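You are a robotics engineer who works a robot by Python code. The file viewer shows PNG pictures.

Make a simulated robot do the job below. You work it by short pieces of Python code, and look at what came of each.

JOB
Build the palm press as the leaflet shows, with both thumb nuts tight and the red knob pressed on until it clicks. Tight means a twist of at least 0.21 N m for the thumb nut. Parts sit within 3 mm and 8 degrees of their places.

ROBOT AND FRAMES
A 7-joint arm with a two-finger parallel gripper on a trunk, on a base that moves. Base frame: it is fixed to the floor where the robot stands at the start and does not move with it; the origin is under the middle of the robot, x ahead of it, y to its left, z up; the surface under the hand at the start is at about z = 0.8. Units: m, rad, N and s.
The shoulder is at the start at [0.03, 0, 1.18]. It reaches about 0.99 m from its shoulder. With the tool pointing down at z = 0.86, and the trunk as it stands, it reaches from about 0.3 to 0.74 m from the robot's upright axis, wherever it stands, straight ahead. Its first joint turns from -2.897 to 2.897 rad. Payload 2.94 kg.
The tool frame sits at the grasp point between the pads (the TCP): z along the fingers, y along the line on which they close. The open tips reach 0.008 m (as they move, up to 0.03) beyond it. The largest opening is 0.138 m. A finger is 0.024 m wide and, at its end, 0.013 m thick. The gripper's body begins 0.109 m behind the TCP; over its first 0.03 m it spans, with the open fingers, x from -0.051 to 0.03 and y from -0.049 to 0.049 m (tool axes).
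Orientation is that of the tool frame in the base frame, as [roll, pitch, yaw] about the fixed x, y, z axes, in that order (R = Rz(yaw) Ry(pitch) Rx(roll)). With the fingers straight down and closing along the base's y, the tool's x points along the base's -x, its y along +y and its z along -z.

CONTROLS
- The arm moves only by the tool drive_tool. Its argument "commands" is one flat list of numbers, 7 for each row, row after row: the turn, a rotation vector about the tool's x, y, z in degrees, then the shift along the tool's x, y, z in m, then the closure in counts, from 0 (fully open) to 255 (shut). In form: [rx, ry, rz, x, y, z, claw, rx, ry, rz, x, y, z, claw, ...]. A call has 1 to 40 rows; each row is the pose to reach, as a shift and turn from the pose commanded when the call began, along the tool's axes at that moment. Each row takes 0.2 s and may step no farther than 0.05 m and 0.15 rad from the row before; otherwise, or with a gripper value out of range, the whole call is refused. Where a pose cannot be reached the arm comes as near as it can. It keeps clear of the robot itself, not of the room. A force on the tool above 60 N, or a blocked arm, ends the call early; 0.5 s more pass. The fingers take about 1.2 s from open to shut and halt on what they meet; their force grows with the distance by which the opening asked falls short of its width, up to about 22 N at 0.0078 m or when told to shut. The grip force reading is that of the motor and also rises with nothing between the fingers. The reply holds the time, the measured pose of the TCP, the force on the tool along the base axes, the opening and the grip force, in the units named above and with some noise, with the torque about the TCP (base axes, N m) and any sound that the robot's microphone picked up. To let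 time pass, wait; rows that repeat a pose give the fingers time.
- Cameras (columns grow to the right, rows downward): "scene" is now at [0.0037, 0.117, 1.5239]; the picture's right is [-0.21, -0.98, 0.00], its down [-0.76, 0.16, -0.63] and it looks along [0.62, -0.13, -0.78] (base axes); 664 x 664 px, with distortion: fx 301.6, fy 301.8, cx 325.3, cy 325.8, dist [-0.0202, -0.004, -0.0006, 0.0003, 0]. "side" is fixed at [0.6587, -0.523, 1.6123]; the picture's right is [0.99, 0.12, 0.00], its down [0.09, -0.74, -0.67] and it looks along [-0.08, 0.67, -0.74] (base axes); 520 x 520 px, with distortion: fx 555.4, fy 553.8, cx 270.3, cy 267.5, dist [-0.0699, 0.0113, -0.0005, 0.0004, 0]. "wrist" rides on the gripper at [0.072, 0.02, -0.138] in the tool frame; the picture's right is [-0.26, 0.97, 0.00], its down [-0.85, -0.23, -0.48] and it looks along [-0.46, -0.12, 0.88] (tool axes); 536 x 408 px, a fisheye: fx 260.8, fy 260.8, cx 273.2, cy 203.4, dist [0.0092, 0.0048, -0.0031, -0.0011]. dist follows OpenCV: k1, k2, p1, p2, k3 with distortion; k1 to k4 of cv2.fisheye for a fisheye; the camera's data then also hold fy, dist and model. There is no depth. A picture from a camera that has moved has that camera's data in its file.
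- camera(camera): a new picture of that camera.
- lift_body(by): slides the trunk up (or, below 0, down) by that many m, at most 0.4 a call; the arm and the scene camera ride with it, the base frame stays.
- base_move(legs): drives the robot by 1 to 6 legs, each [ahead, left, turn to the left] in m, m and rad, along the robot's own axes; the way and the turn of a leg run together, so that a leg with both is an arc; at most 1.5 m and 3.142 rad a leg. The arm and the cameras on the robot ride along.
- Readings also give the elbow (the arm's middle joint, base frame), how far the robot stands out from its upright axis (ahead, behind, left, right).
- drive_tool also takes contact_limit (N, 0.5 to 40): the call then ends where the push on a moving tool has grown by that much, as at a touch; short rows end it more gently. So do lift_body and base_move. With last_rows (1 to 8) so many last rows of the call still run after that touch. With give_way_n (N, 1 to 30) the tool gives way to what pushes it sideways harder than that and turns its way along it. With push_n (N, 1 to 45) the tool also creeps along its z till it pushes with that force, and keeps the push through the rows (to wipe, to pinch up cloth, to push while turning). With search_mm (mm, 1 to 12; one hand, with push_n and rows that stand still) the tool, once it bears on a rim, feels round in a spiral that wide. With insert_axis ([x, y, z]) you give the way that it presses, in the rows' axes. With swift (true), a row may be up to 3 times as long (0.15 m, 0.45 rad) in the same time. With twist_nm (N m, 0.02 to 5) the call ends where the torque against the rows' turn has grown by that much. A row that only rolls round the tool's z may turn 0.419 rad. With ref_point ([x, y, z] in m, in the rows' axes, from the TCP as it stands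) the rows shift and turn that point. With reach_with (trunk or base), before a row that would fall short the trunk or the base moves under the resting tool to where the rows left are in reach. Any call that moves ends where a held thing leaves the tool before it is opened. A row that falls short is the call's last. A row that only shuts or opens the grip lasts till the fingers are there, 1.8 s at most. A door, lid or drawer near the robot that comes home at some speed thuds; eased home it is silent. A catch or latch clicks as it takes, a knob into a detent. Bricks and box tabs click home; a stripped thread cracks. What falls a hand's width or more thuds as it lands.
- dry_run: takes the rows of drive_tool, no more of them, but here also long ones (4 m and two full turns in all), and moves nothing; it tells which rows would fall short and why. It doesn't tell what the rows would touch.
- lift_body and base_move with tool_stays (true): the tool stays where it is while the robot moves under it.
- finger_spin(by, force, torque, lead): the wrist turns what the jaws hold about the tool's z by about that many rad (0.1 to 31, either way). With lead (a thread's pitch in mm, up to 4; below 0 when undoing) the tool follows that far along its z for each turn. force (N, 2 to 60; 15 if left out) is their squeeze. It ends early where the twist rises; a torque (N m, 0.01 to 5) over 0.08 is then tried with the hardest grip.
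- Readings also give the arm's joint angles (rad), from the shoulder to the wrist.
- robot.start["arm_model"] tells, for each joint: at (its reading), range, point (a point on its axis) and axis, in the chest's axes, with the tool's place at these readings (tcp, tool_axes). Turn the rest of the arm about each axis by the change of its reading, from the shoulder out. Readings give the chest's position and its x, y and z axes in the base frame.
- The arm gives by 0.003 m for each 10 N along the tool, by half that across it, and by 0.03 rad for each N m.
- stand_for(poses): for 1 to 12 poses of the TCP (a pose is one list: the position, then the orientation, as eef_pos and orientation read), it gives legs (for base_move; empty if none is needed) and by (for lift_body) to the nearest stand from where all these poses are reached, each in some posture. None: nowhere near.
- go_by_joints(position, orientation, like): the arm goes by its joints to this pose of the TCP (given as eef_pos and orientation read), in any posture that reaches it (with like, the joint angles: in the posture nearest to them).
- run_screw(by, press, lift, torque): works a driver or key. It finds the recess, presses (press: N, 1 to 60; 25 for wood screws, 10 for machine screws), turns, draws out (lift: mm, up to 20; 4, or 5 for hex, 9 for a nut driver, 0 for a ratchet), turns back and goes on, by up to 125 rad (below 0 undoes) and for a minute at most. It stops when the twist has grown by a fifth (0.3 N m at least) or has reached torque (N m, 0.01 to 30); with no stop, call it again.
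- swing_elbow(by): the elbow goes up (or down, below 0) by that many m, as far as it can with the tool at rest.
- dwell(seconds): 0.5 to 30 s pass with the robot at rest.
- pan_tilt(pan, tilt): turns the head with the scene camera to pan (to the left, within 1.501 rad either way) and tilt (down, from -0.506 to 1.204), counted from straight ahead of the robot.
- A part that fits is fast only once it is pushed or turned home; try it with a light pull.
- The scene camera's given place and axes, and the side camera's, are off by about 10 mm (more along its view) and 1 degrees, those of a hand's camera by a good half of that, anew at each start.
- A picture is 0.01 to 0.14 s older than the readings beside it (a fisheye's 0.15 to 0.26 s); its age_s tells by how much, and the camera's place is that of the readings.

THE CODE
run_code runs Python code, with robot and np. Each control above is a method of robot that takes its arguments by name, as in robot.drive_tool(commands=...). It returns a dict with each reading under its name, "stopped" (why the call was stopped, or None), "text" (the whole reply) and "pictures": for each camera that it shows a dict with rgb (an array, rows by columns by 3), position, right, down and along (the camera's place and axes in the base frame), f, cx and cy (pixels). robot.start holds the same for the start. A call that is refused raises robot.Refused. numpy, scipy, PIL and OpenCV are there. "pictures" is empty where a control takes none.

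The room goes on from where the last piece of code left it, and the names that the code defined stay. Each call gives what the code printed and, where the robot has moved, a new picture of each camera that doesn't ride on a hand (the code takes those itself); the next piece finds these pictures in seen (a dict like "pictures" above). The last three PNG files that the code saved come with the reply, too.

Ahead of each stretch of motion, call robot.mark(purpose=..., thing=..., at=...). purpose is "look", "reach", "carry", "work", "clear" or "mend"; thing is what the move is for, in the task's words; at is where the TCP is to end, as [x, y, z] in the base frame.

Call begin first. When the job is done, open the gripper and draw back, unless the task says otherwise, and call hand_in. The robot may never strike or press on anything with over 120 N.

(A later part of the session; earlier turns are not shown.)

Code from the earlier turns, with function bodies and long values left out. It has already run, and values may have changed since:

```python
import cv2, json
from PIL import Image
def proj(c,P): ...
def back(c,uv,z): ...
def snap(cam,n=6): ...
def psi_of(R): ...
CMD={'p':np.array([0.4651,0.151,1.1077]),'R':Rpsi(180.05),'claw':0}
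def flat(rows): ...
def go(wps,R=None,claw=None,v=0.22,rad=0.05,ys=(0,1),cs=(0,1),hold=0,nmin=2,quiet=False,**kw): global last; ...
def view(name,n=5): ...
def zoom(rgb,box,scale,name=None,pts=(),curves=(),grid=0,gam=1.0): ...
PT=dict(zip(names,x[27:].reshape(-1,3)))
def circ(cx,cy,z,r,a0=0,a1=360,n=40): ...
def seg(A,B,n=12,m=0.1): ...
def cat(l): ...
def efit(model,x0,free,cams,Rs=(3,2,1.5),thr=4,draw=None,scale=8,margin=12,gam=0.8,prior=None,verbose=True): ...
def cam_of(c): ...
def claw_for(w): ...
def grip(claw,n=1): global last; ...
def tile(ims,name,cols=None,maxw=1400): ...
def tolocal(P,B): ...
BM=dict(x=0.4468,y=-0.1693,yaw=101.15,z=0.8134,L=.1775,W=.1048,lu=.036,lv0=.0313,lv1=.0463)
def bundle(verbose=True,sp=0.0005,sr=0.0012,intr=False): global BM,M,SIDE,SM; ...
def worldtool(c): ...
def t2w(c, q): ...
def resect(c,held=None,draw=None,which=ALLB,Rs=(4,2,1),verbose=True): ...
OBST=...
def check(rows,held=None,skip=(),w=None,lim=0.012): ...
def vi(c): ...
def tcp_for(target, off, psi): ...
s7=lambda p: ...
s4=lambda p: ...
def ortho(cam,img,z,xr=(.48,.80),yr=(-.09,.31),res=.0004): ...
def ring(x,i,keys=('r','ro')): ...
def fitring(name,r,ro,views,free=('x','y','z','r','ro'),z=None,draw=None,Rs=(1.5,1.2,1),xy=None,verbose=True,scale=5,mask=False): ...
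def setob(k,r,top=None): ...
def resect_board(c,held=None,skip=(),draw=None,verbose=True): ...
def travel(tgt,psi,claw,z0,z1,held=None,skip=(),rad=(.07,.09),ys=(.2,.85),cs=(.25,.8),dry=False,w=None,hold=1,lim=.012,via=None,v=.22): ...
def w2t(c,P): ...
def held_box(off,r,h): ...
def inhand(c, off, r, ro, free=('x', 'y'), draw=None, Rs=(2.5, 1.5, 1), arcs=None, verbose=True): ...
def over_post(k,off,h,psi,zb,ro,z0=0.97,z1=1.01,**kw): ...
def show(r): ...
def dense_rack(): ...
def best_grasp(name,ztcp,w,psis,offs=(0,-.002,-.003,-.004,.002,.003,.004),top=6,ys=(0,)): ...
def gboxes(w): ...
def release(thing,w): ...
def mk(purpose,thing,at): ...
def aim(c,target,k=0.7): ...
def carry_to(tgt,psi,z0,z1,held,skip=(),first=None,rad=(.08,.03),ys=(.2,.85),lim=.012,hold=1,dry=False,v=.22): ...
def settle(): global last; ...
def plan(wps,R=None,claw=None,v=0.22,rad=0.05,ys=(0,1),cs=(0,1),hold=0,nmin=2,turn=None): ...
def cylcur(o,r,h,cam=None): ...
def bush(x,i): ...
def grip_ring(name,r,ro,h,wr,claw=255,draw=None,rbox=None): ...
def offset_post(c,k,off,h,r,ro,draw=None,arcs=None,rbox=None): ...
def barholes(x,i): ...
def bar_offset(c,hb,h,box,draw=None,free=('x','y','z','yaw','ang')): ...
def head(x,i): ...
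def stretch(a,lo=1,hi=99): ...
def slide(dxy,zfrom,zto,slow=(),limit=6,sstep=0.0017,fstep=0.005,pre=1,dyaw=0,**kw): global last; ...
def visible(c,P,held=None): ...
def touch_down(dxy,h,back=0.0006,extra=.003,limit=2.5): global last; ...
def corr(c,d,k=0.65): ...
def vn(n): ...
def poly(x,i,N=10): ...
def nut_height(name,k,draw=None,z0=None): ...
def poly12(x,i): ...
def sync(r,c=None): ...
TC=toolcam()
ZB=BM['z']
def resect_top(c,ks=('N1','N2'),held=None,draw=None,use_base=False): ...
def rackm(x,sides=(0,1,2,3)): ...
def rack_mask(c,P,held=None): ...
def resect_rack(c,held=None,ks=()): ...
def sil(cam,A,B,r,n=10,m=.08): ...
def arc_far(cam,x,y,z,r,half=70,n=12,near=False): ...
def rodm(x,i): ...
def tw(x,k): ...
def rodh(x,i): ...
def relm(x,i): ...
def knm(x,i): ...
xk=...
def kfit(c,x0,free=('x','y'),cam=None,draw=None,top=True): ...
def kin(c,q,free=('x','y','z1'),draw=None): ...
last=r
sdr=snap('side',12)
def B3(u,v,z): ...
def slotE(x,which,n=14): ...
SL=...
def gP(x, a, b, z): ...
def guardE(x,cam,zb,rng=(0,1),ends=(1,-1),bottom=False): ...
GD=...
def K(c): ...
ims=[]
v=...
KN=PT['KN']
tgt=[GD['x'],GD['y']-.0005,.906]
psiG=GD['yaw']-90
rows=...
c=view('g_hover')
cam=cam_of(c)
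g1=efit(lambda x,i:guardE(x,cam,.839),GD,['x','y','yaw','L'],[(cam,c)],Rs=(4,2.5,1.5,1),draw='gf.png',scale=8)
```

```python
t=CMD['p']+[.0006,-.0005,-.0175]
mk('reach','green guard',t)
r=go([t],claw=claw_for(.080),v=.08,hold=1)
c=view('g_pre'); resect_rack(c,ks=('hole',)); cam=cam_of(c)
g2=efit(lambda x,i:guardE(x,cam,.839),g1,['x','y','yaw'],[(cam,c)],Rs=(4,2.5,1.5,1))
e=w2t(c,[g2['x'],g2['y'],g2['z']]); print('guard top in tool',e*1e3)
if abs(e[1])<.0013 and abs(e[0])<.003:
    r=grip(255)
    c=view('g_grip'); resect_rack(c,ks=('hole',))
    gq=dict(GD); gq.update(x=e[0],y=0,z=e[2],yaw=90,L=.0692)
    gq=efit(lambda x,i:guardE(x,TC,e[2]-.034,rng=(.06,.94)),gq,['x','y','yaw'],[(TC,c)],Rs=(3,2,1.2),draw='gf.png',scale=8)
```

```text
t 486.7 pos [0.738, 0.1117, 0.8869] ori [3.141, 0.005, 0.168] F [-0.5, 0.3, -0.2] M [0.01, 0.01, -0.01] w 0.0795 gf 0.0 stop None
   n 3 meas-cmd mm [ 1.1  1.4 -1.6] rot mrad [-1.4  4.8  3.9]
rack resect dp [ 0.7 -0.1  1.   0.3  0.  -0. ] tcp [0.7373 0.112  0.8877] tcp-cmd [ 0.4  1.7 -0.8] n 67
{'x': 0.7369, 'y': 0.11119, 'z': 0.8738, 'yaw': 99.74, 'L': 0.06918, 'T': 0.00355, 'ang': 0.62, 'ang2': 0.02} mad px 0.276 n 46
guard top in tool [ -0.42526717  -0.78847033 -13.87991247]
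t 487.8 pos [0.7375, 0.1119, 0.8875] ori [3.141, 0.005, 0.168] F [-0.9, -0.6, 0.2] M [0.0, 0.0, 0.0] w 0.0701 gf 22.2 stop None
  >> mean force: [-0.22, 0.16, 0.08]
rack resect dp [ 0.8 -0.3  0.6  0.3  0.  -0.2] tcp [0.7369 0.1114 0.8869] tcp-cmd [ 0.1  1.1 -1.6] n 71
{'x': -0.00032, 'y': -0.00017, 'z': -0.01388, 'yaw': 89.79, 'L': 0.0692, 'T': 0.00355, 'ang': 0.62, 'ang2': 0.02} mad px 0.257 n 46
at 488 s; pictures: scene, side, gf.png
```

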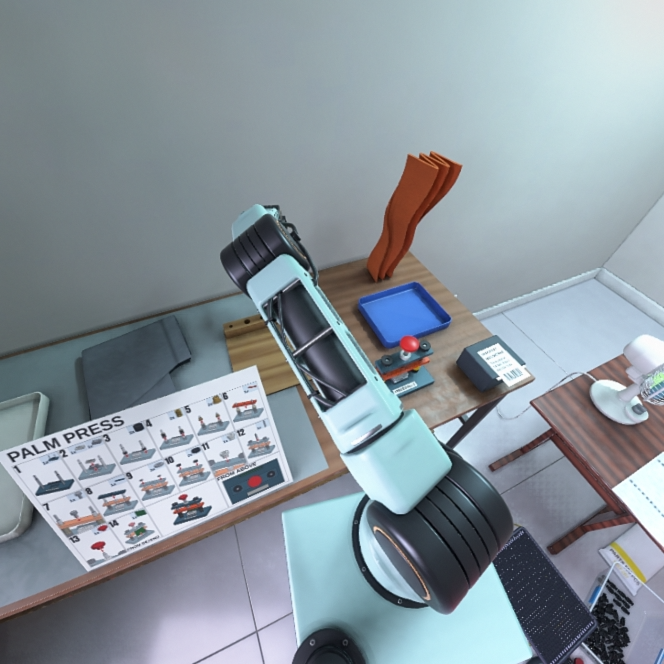

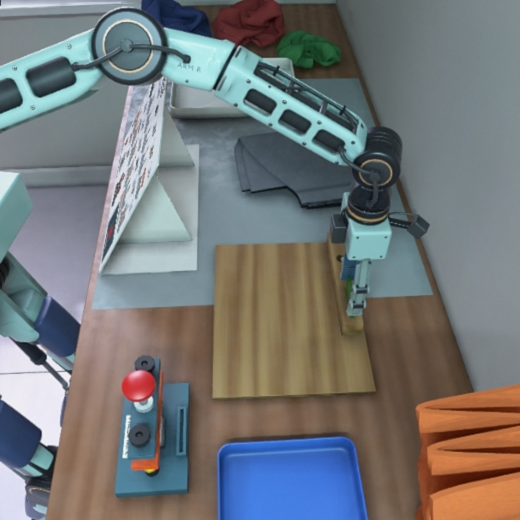

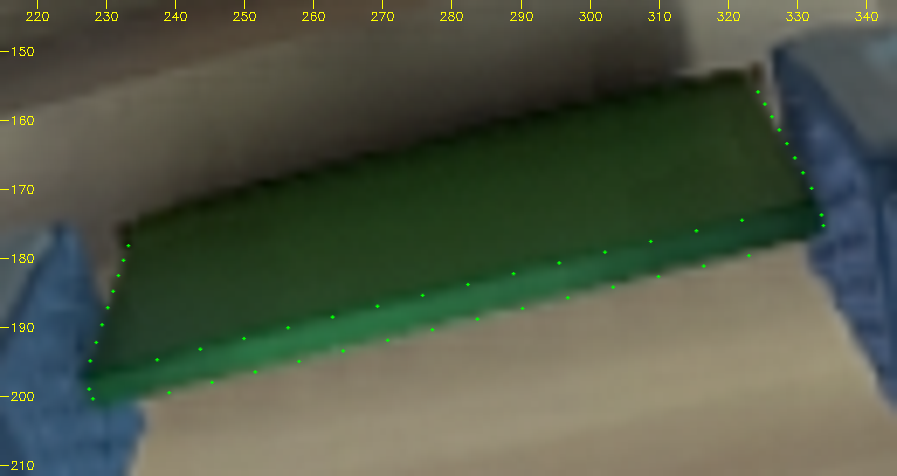

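```python
SC=B3(SL['u'],SL['v'],SL['h'])
mk('carry','green guard',[SC[0],SC[1],.885])
r=go([CMD['p']+[0,0,.034]],v=.035)
c=view('g_up'); resect_rack(c,ks=('hole',)); sdg=snap('side',12)
uv=proj(SIDE,worldtool(c)[0]-[0,0,.045])[0]
tile([zoom(c['rgb'],(210,125,350,215),7,gam=.7,grid=10),zoom(sdg['rgb'],(uv[0]-25,uv[1]-40,uv[0]+25,uv[1]+40),10,gam=.8,grid=10)],'gu.png',maxw=1900)
```

```text
t 489.7 pos [0.7386, 0.1123, 0.9217] ori [3.141, 0.005, 0.168] F [-0.5, 0.0, 0.0] M [0.02, 0.02, 0.01] w 0.0701 gf 22.0 stop None
   n 9 meas-cmd mm [ 1.7  2.  -0.8] rot mrad [-1.4  4.8  3.9]
rack resect dp [-0.5 -1.7 -0.3 -0.   0.1 -0.1] tcp [0.7371 0.1111 0.9208] tcp-cmd [ 0.2  0.8 -1.7] n 81
at 490 s; pictures: scene, side, gu.png
```

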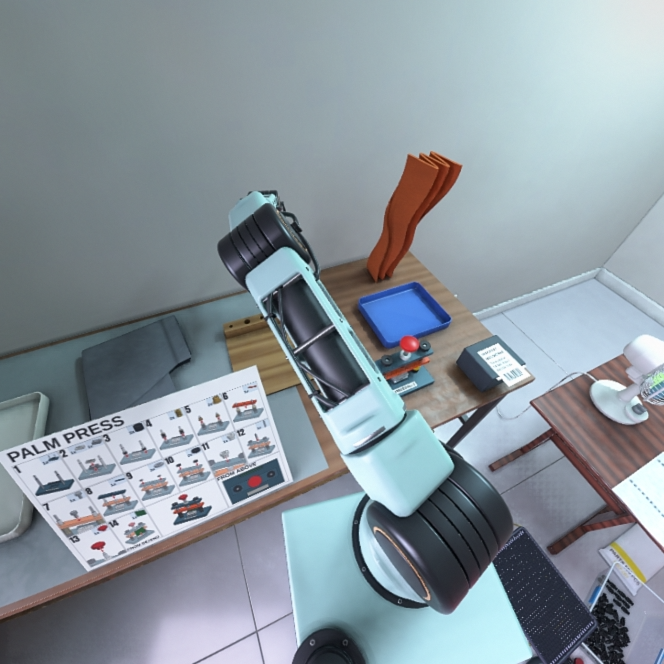

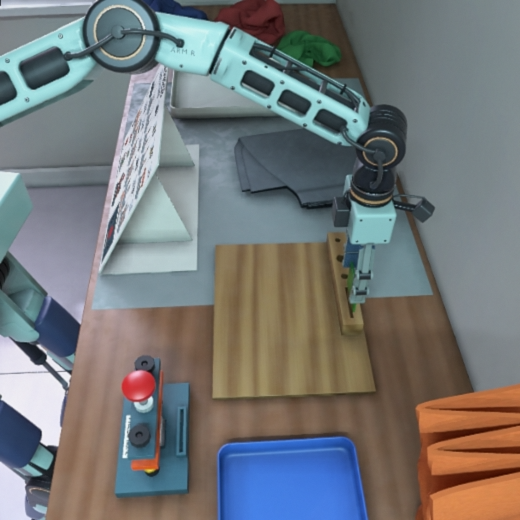

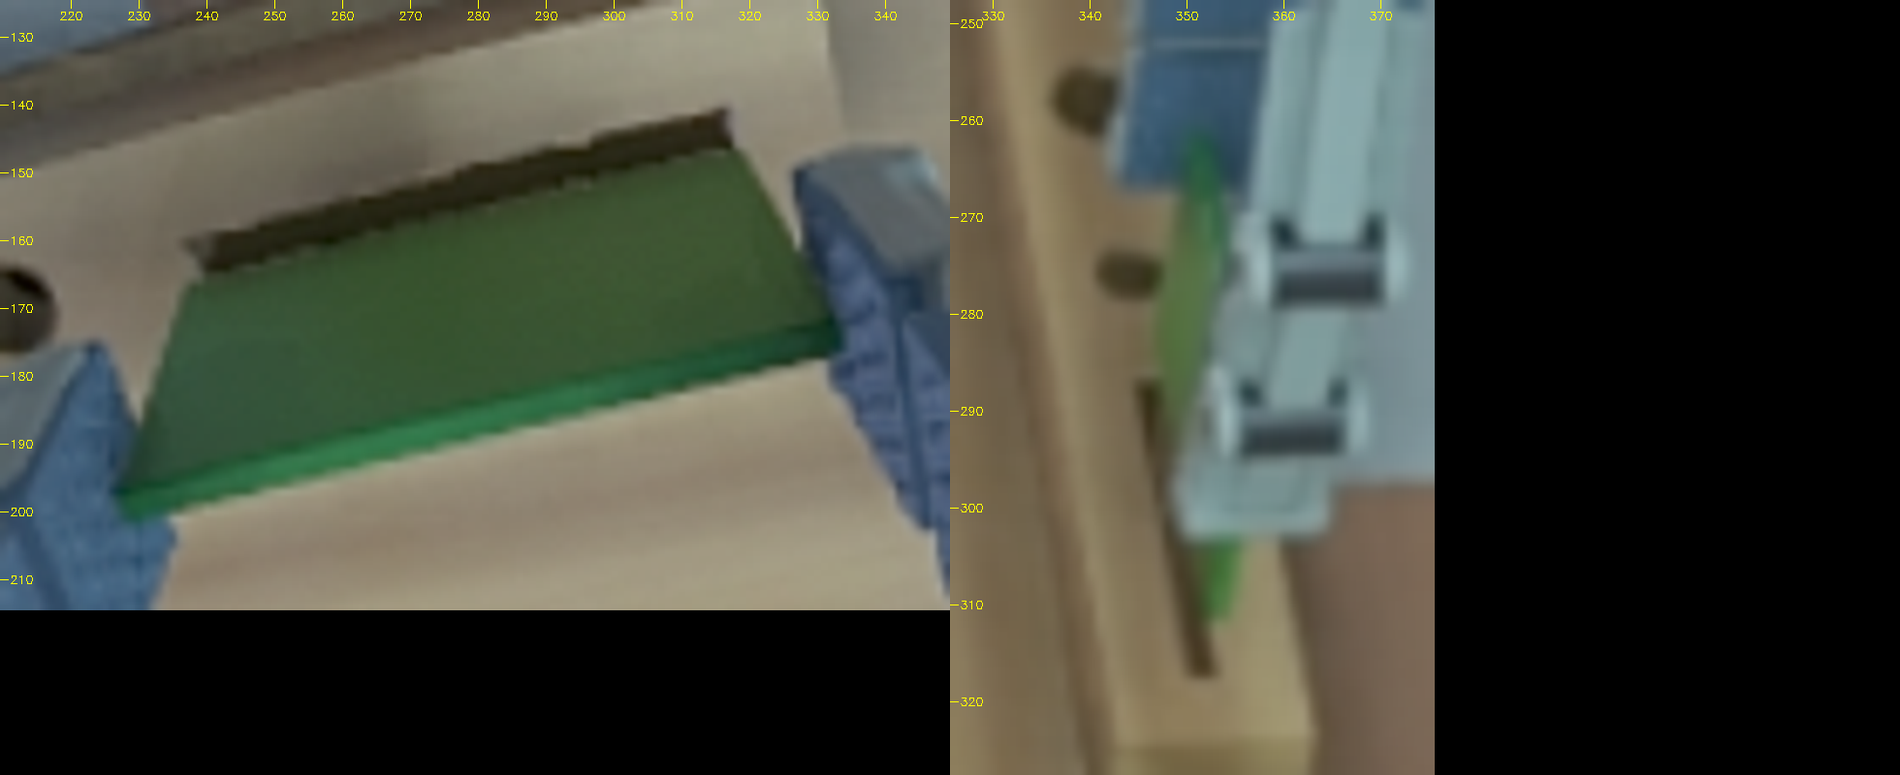

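```python
c=vn('g_up')
def gT(x,a,b,z):  # tool-frame guard point; b>0 is toward -x
    return gP(x,a,b,z)
def gin(x,i,c=c):
    zb=x['z']-x['H']; L=x['L']/2; T=x['T']/2
    if i==0:
        l=[seg(gP(x,-L*.85,s*T,x['z']),gP(x,L*.85,s*T,x['z']),14,.02) for s in(1,-1)]
        l+=[seg(gP(x,e*L,-T,zb),gP(x,e*L,-T,x['z']-.018),10,.08) for e in(1,-1)]
        l+=[seg(gP(x,-L,-T,zb),gP(x,L,-T,zb),24,.04)]
        return cat(l)
    Wp=lambda *a:t2w(c,gP(x,*a))[0]+[x['ox'],0,0]
    return cat([seg(Wp(L,T,zb),Wp(L,T,x['z']-.018),8),seg(Wp(L,T,zb),Wp(L*.2,T,zb),8),seg(Wp(-L,-T,zb),Wp(-L,-T,zb+.022),6),seg(Wp(-L,-T,zb),Wp(-L,T,zb),3,.3)])
g0=dict(gq); g0.update(H=.052,L=.0695,T=.0038,z=-.0133,ox=0)
gh=efit(gin,g0,['x','y','yaw','H','ang','ang2','L','T','ox'],[(TC,c),(SIDE,sdg)],Rs=(3,2,1.2,1),draw='gf.png',scale=9,thr=2,prior=dict(ox=(0,.0007)))
offG=gP(gh,0,0,gh['z']-gh['H']); print(offG*1e3)
```

```text
{'x': -0.00018, 'y': -0.00023, 'z': -0.0133, 'yaw': 89.95, 'L': 0.06884, 'T': 0.00302, 'ang': 1.62, 'ang2': -0.11, 'H': 0.05415, 'ox': -0.00073} mad px 0.15 n 96
[  1.3474173   -0.12296525 -67.45197293]
at 490 s; pictures: gf.png
```

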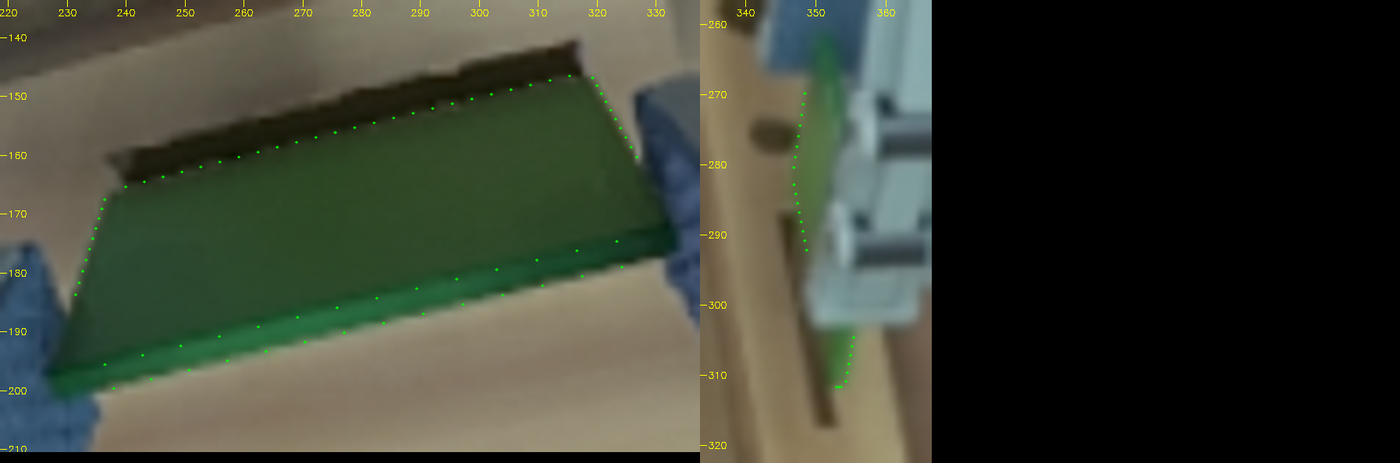

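```python
OBST.pop('guard',None)
offG=np.array([.0011,-.0001,-.0677]); psiS=BM['yaw']-90
t=tcp_for(SC+[0,0,.004],offG,psiS)-[-.0002,.0008,-.0008]; print(t)
hbG=((-.003,-.0355,.013),(.004,.0355,.0685))
mk('carry','green guard',[t[0],t[1],.8855])
r=carry_to(t,psiS,.94,.94,hbG,rad=(.018,.035),hold=1,lim=.03)
c=view('g_over'); sdg=snap('side',12)
Image.fromarray(c['rgb']).resize((1340,1020),Image.BICUBIC).save('wr.png')
uv=proj(SIDE,SC+[0,0,.015])[0]
tile([zoom(c['rgb'],(210,125,350,215),7,gam=.7,grid=10),zoom(sdg['rgb'],(uv[0]-25,uv[1]-40,uv[0]+25,uv[1]+45),10,gam=.8,grid=10)],'gu.png',maxw=1900)
```

```text
[ 0.48848106 -0.1642766   0.90037959]
near: {'post1': (np.float64(21.9), 13.0), 'post2': (np.float64(21.9), 13.0), 'slot': (np.float64(3.9), 14.0), 'rack': (np.float64(20.7), 0.0), 'die': (np.float64(21.9), 13.0), 'sp2': (np.float64(19.1), 14.0), 'sp1': (np.float64(19.3), 14.0), 'ram': (np.float64(11.6), 13.0), 'punch': (np.float64(29.0), 13.0), 'top': (np.float64(9.7), 13.0), 'wa2': (np.float64(13.4), 14.0), 'wa1': (np.float64(13.6), 14.0), 'knob': (np.float64(17.9), 13.0)} rows 14
t 493.0 pos [0.4897, -0.1628, 0.899] ori [3.14, 0.004, 0.187] F [0.4, -0.6, -0.7] M [0.02, 0.0, -0.01] w 0.0701 gf 21.7 stop None
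at 493 s; pictures: scene, side, wr.png, gu.png
```

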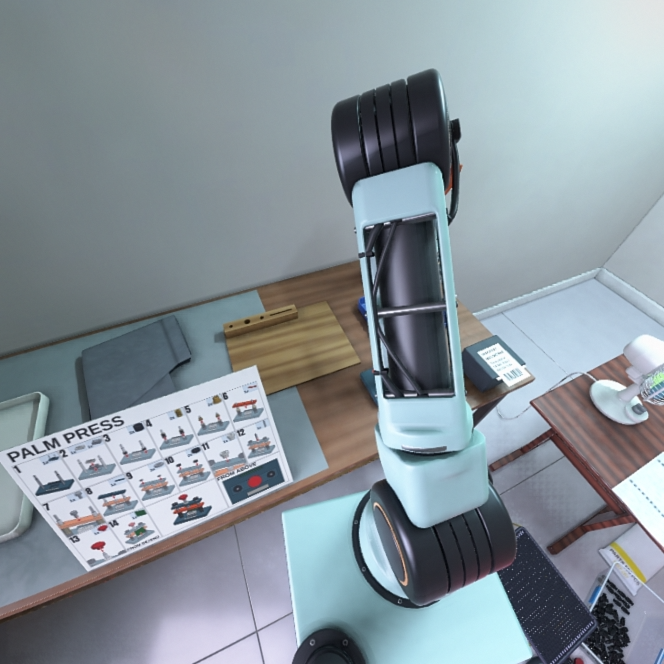

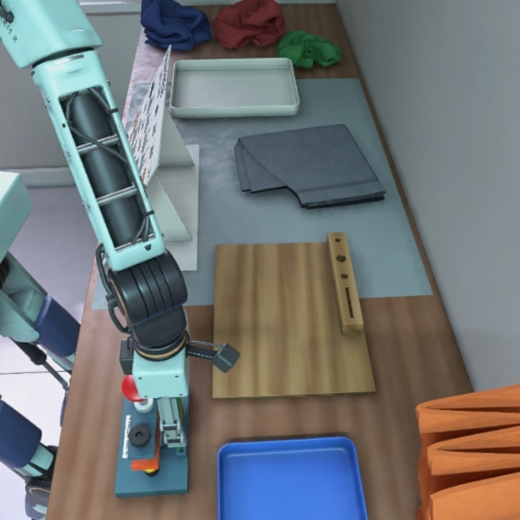

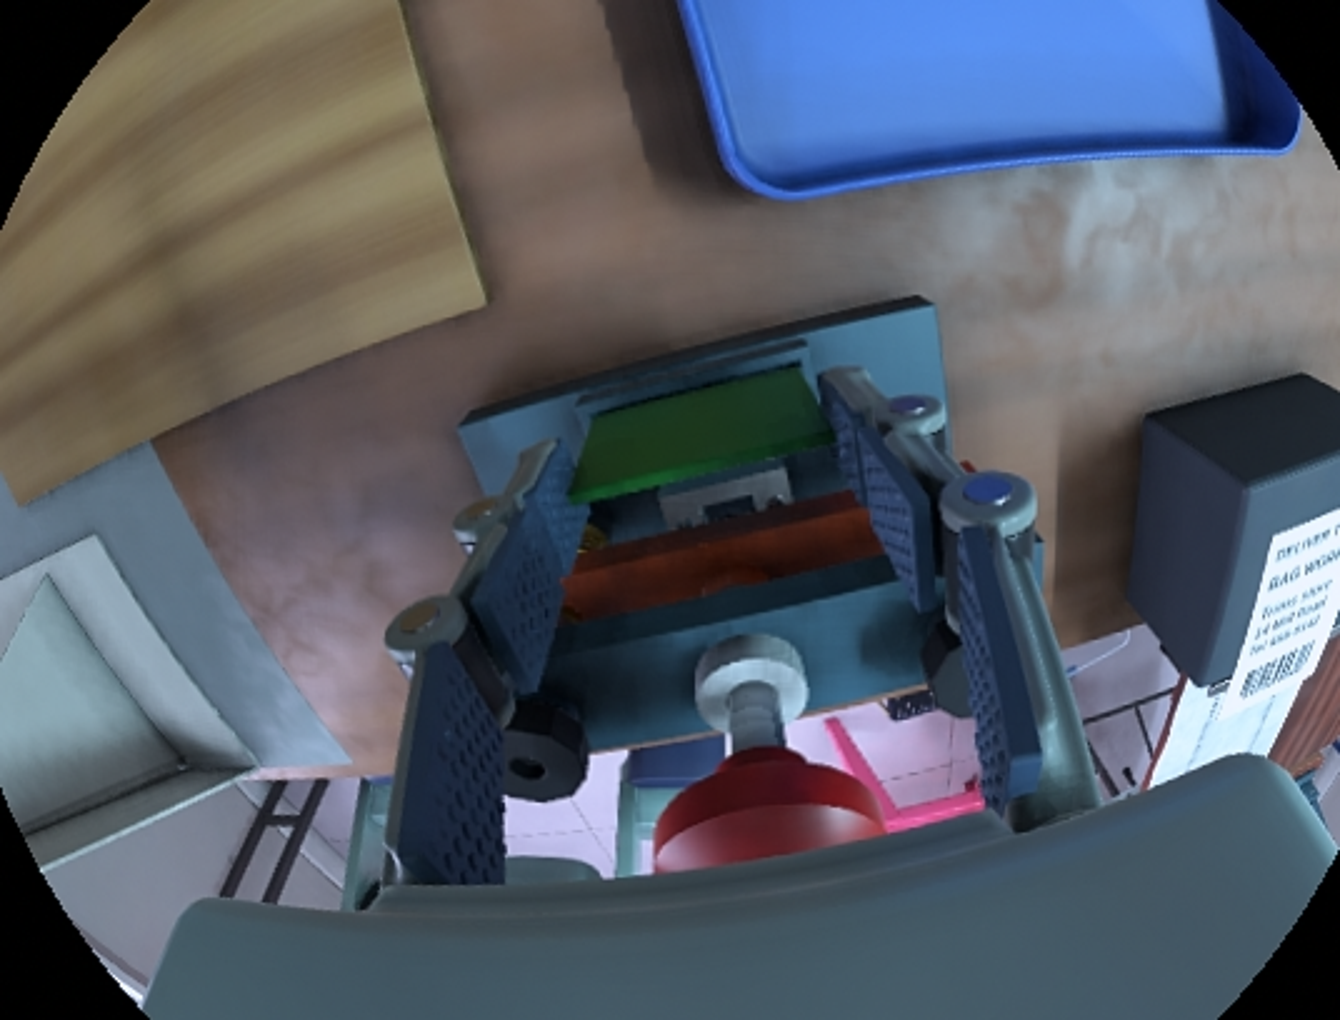

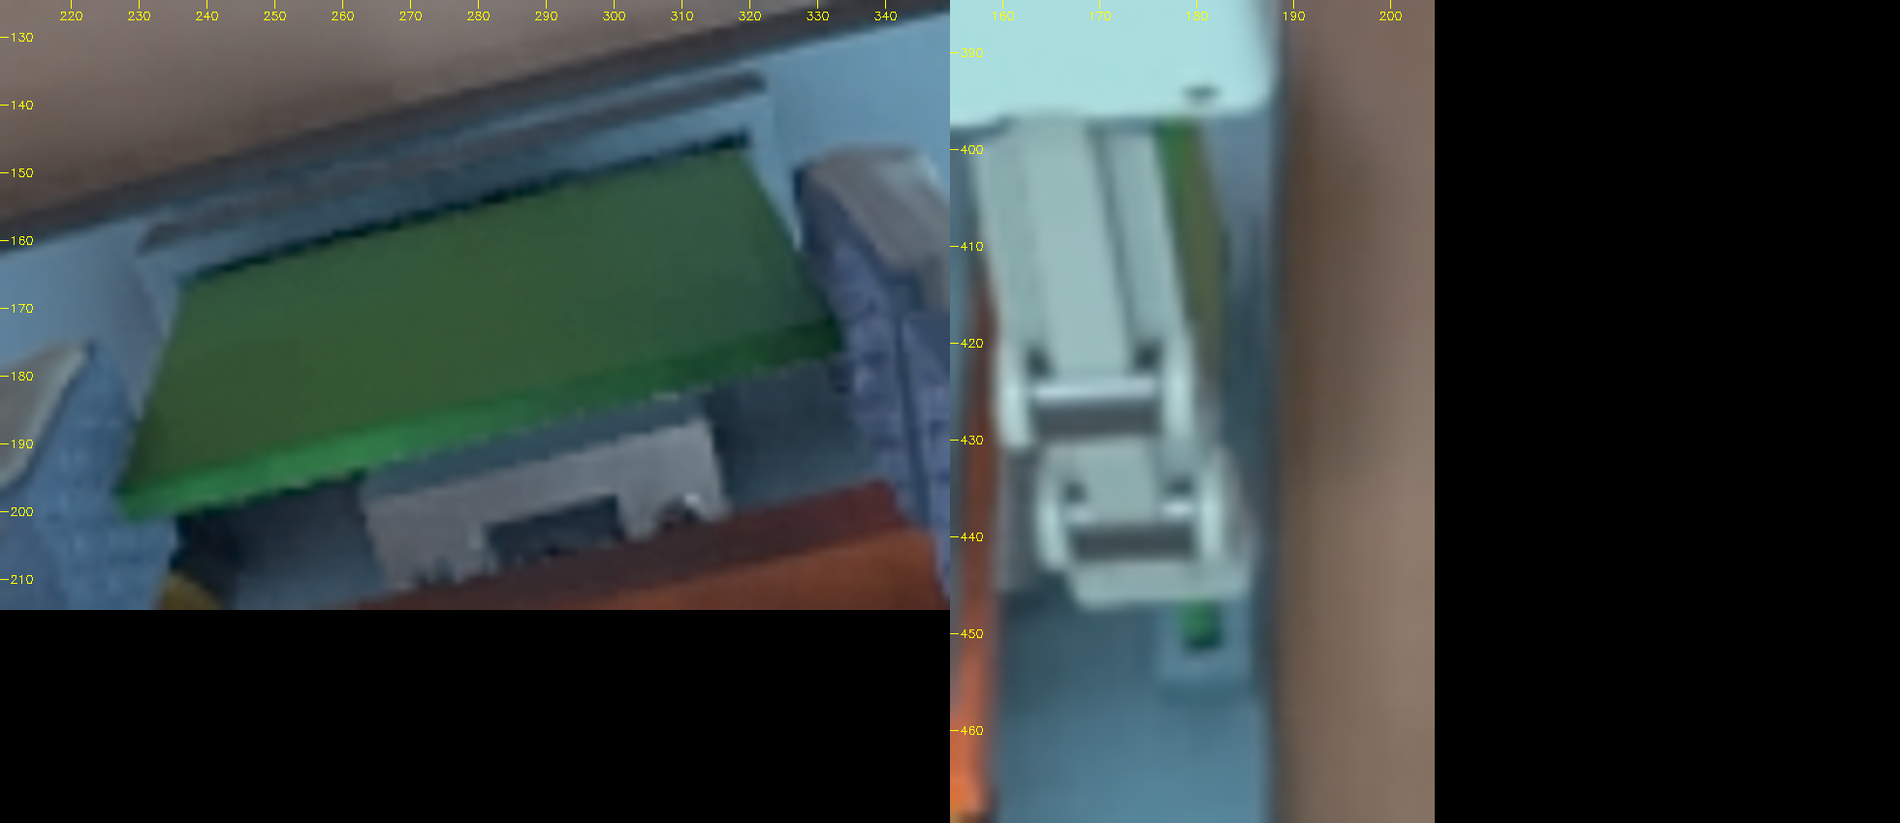

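```python
mk('carry','green guard',CMD['p']-[0,0,.0135])
r=slide([0,0],.0035,-.0125,slow=((.004,-.002),(-.007,-.013)),limit=3,pre=0)
c=view('g_in'); sdg=snap('side',12)
uv=proj(SIDE,SC+[0,0,.015])[0]
tile([zoom(c['rgb'],(210,125,350,215),7,gam=.7,grid=10),zoom(sdg['rgb'],(uv[0]-25,uv[1]-40,uv[0]+25,uv[1]+45),10,gam=.8,grid=10)],'gu.png',maxw=1900)
print('tcp above base mm',(last['eef_pos'][2]-ZB)*1e3)
```

```text
t 495.1 pos [0.4889, -0.1637, 0.8867] ori [3.14, 0.004, 0.187] F [0.5, 0.3, 0.3] M [-0.01, -0.01, -0.02] w 0.0701 gf 21.5 stop stopped in row 8: the force on the tool changed by as much as was asked
   went down mm 12.3 of 16.0 rows 9
tcp above base mm 69.03740896621801
at 495 s; pictures: scene, side, gu.png
```

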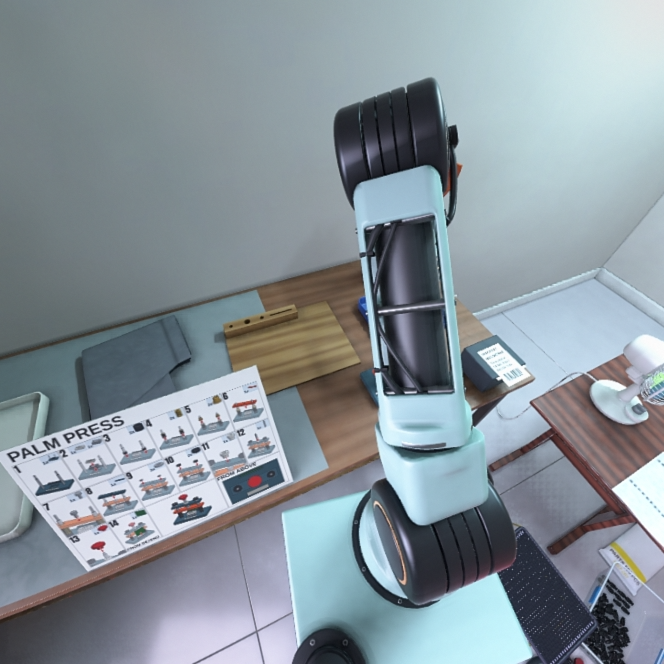

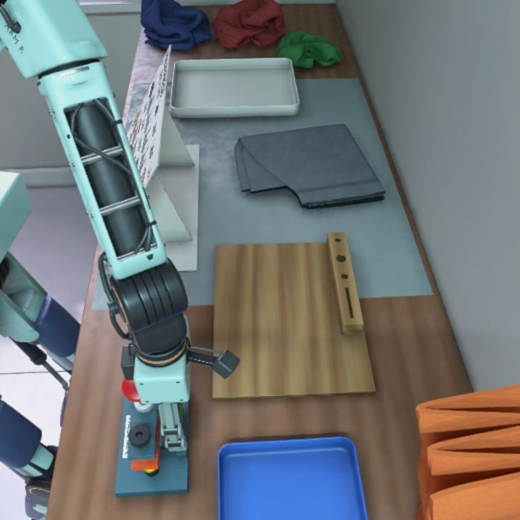

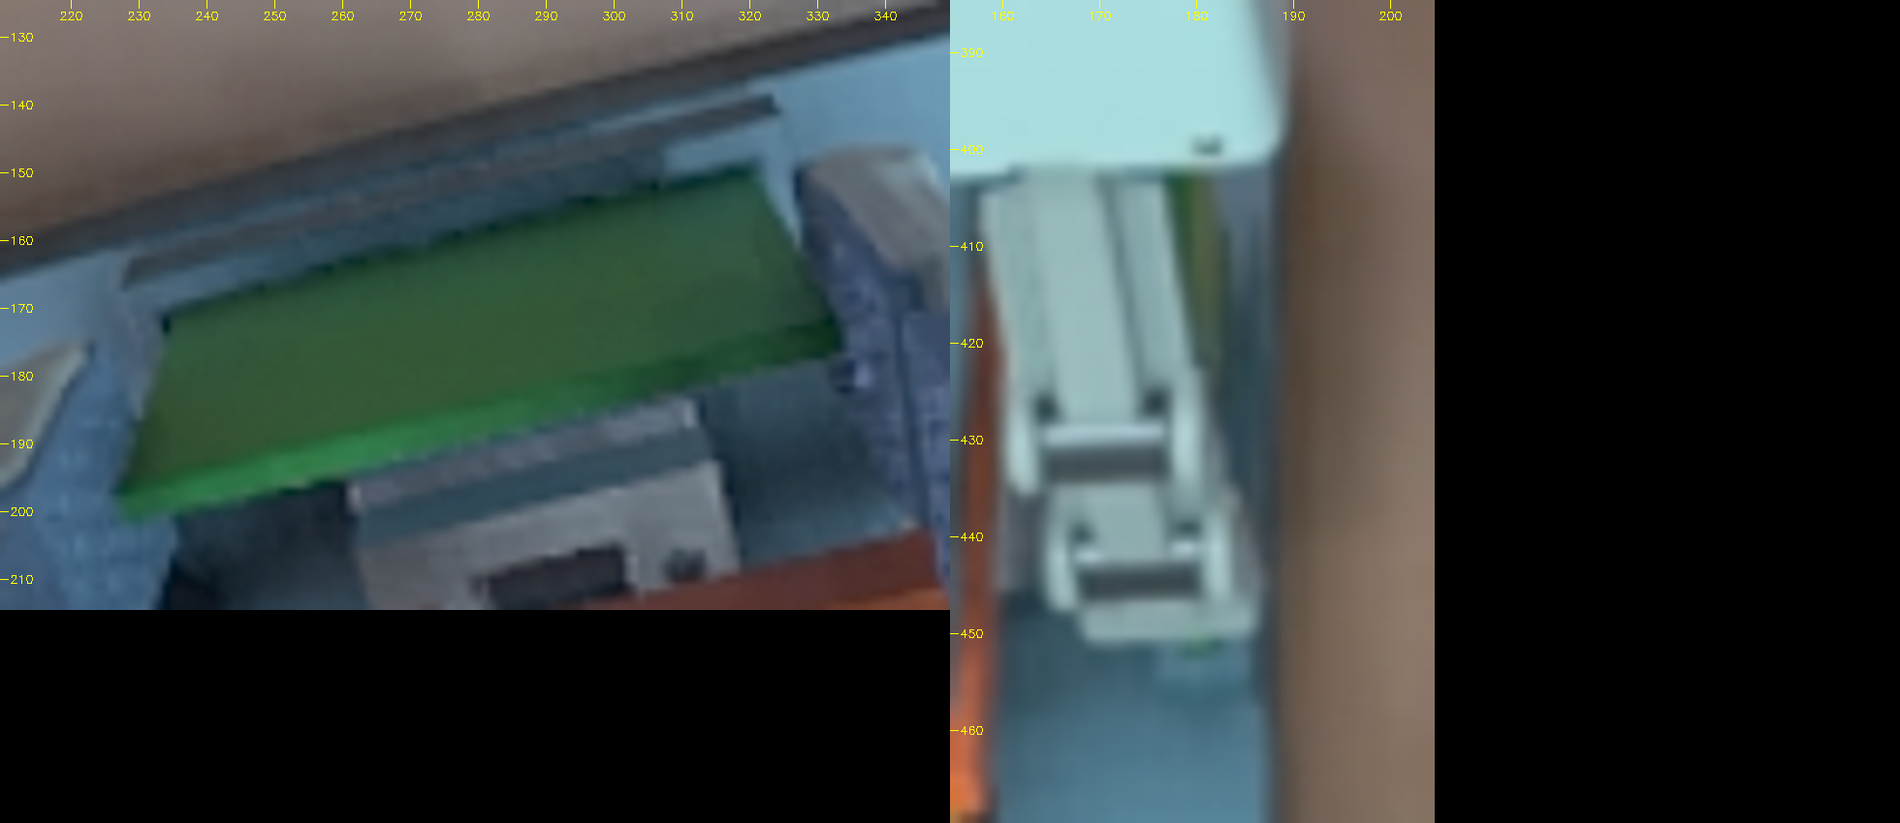

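```python
r=release('green guard',.088)
c=view('g_rel',10)
try: resect(c,held=((-.003,-.0355,.013),(.004,.0355,.0685)),which=('end-','end+','back-','back+'))
except Exception as ex: print(ex)
cam=cam_of(c)
gs=dict(x=SC[0],y=SC[1],z=ZB+.055,yaw=BM['yaw'],L=.069,T=.0033,ang=0,ang2=0)
gs=efit(lambda x,i:guardE(x,cam,ZB+.011,rng=(.04,.96)),gs,['x','y','z','yaw'],[(cam,c)],Rs=(4,2.5,1.5,1),thr=2)
print('guard top local',tolocal(np.array([gs['x'],gs['y'],gs['z']]),BM)[0]*1e3)
Image.fromarray(zoom(c['rgb'],(160,105,430,365),5.5,gam=.65)).save('wr.png')
Image.fromarray(zoom(vn('g_over')['rgb'],(245,235,365,360),9,gam=.65,grid=10)).save('wr2.png')
```

```text
t 495.6 pos [0.4889, -0.1637, 0.8867] ori [3.14, 0.004, 0.187] F [0.5, -0.6, 0.3] M [-0.03, -0.02, 0.01] w 0.0881 gf 0.1 stop None
  >> mean force: [0.11, 0.15, 0.11]
resect dp [ 0.47 -0.68 -0.62  0.    0.   -0.65] tcp [ 0.4885 -0.1636  0.8862] local mm [ -0.61 -42.4   68.53] psi 10.73 tcp-cmd [ 0.1  0.6 -0.5]
{'x': 0.48922, 'y': -0.1637, 'z': 0.8742, 'yaw': 101.05, 'L': 0.069, 'T': 0.0033, 'ang': 0.0, 'ang2': 0.0} mad px 0.107 n 47
guard top local [ -0.78261936 -43.04309275  56.54022394]
at 496 s; pictures: scene, side, wr.png, wr2.png
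```

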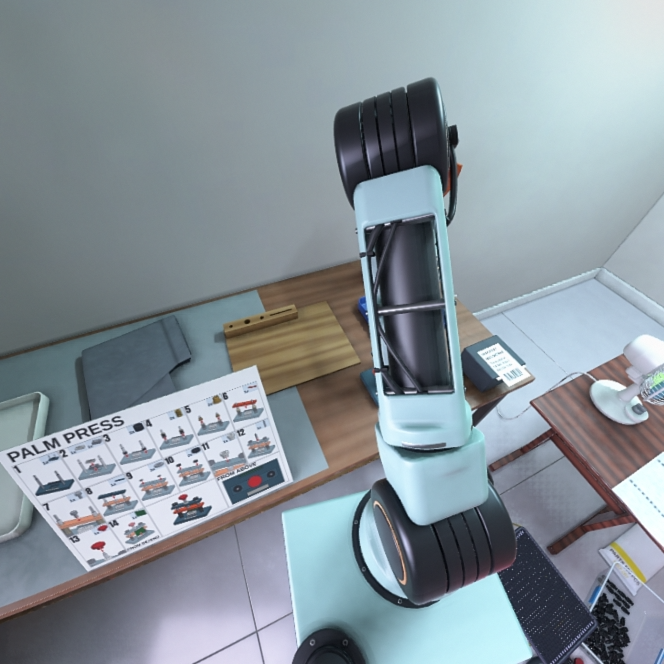

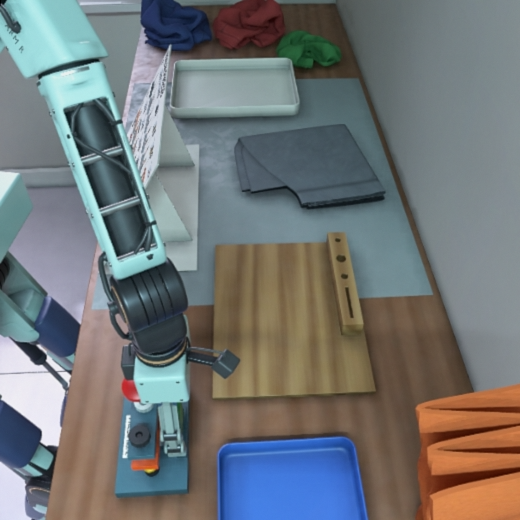

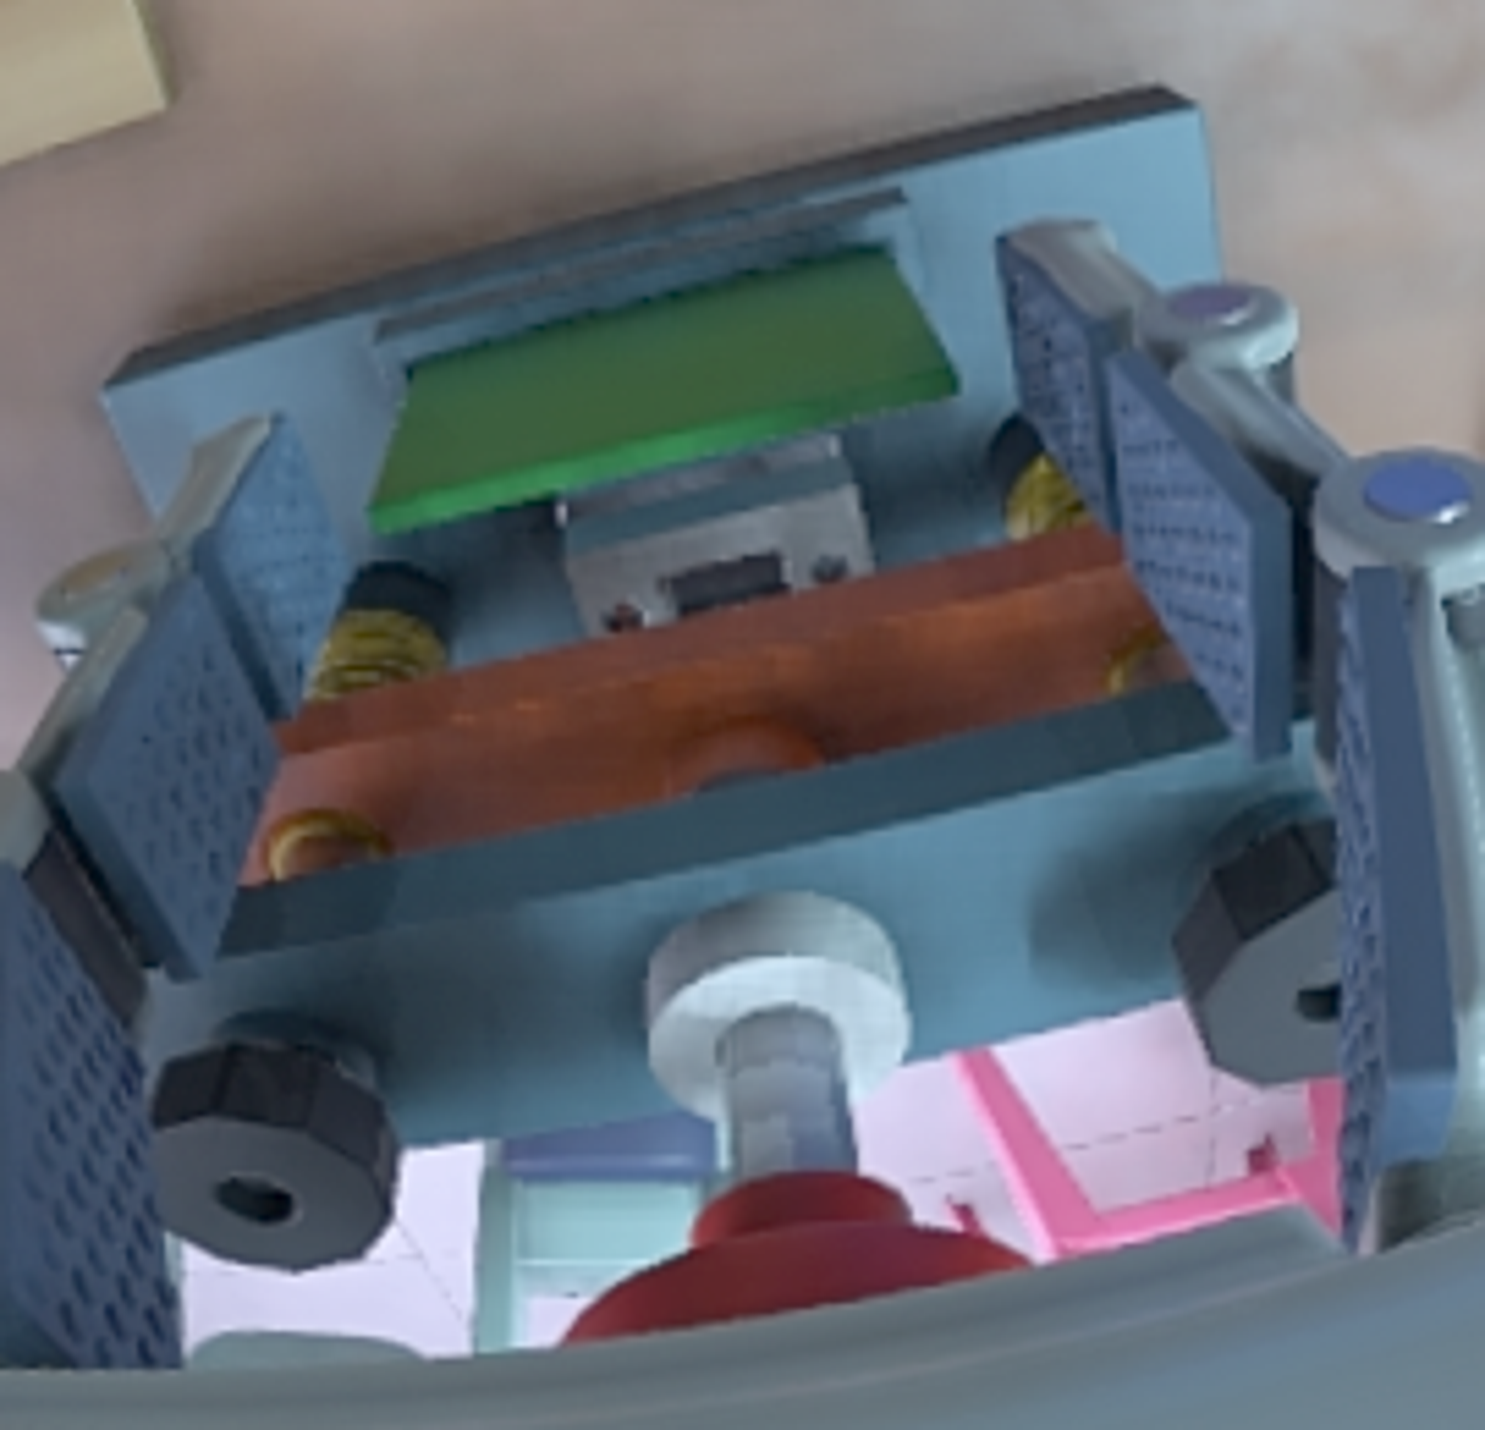

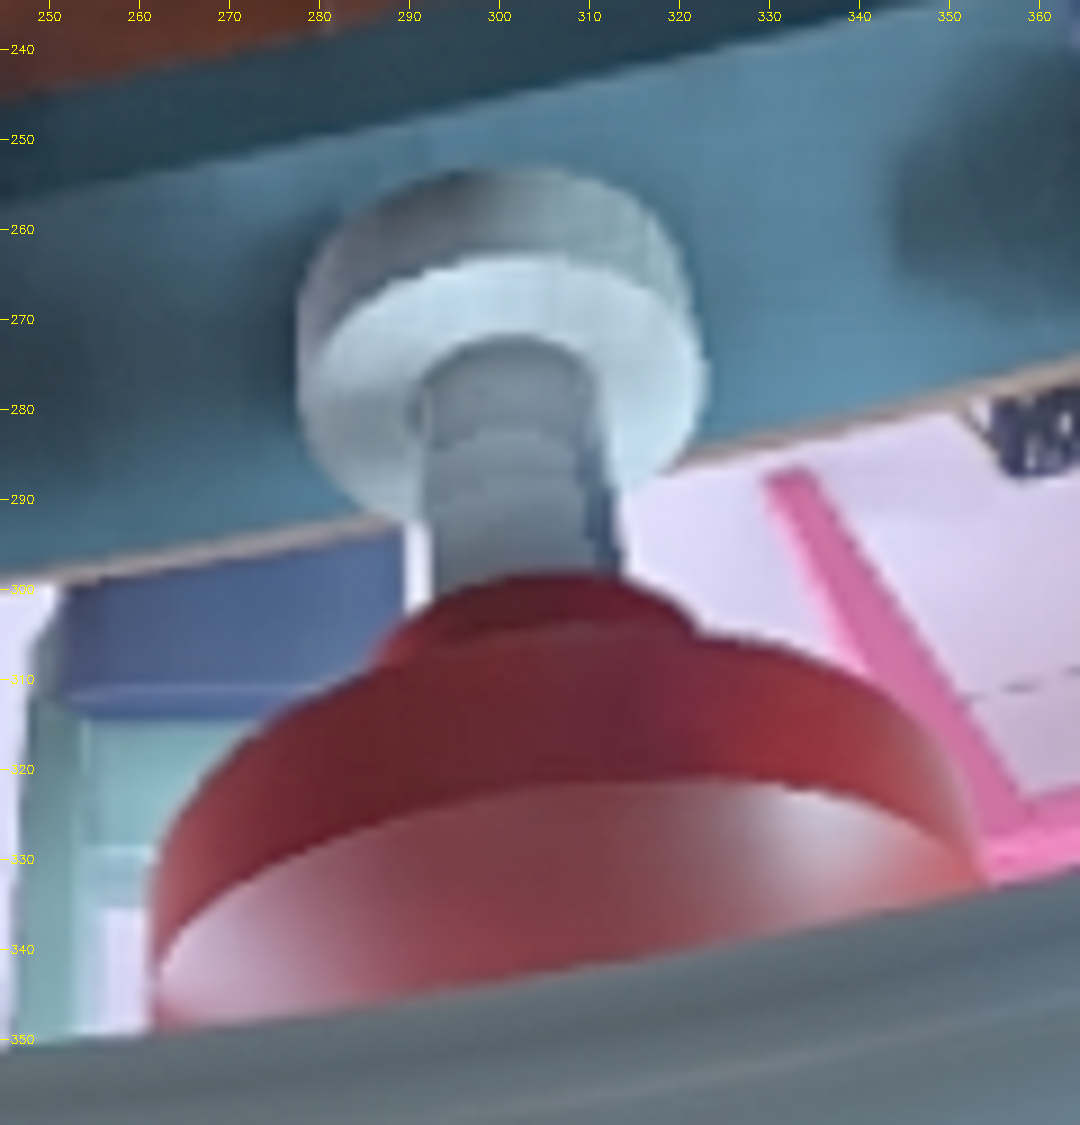

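```python
OBST['guard']=np.array([gP(gs,a_,0,z_) for a_ in np.linspace(-.035,.035,15) for z_ in(.83,.845,.86,.868,.875)])
tgt=[.60,-.02,1.03]; p=CMD['p']
wps=[[p[0]+.002,p[1],.95],tgt]
rows=plan(wps,rad=[.035])[0]; b=check(rows,lim=.03)
assert min(d for d,t in b.values())>.004
mk('clear','palm press',tgt)
r=go(wps,rad=[.035])
sc=snap('scene',16); sd=snap('side',16); wr=view('final',8)
tile([zoom(sc['rgb'],(350,320,445,415),9,gam=.8),zoom(sd['rgb'],(95,345,215,505),5.4,gam=.8)],'fin.png',maxw=1800)
Image.fromarray(wr['rgb']).resize((1340,1020),Image.BICUBIC).save('wr.png')
s0=robot.start['pictures']['side']['rgb']
tile([cv2.resize(s0,None,fx=1.7,fy=1.7),cv2.resize(sd['rgb'],None,fx=1.7,fy=1.7)],'cmp.png',maxw=1800)
```

```text
near: {'post1': (np.float64(21.9), 0.0), 'post2': (np.float64(21.9), 0.0), 'sp2': (np.float64(17.9), 0.0), 'sp1': (np.float64(17.9), 0.0), 'ram': (np.float64(11.6), 0.0), 'top': (np.float64(9.7), 0.0), 'wa2': (np.float64(13.3), 0.0), 'wa1': (np.float64(13.5), 0.0), 'knob': (np.float64(16.7), 0.0), 'guard': (np.float64(8.6), 1.0)} rows 10
t 498.0 pos [0.6005, -0.0185, 1.0303] ori [3.14, 0.004, 0.187] F [1.1, 0.9, 0.8] M [-0.04, -0.02, 0.0] w 0.0881 gf 0.1 stop None
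   n 10 meas-cmd mm [0.5 1.5 0.3] rot mrad [-2.3  3.6 -5.2]
at 498 s; pictures: scene, side, fin.png, wr.png, cmp.png
```

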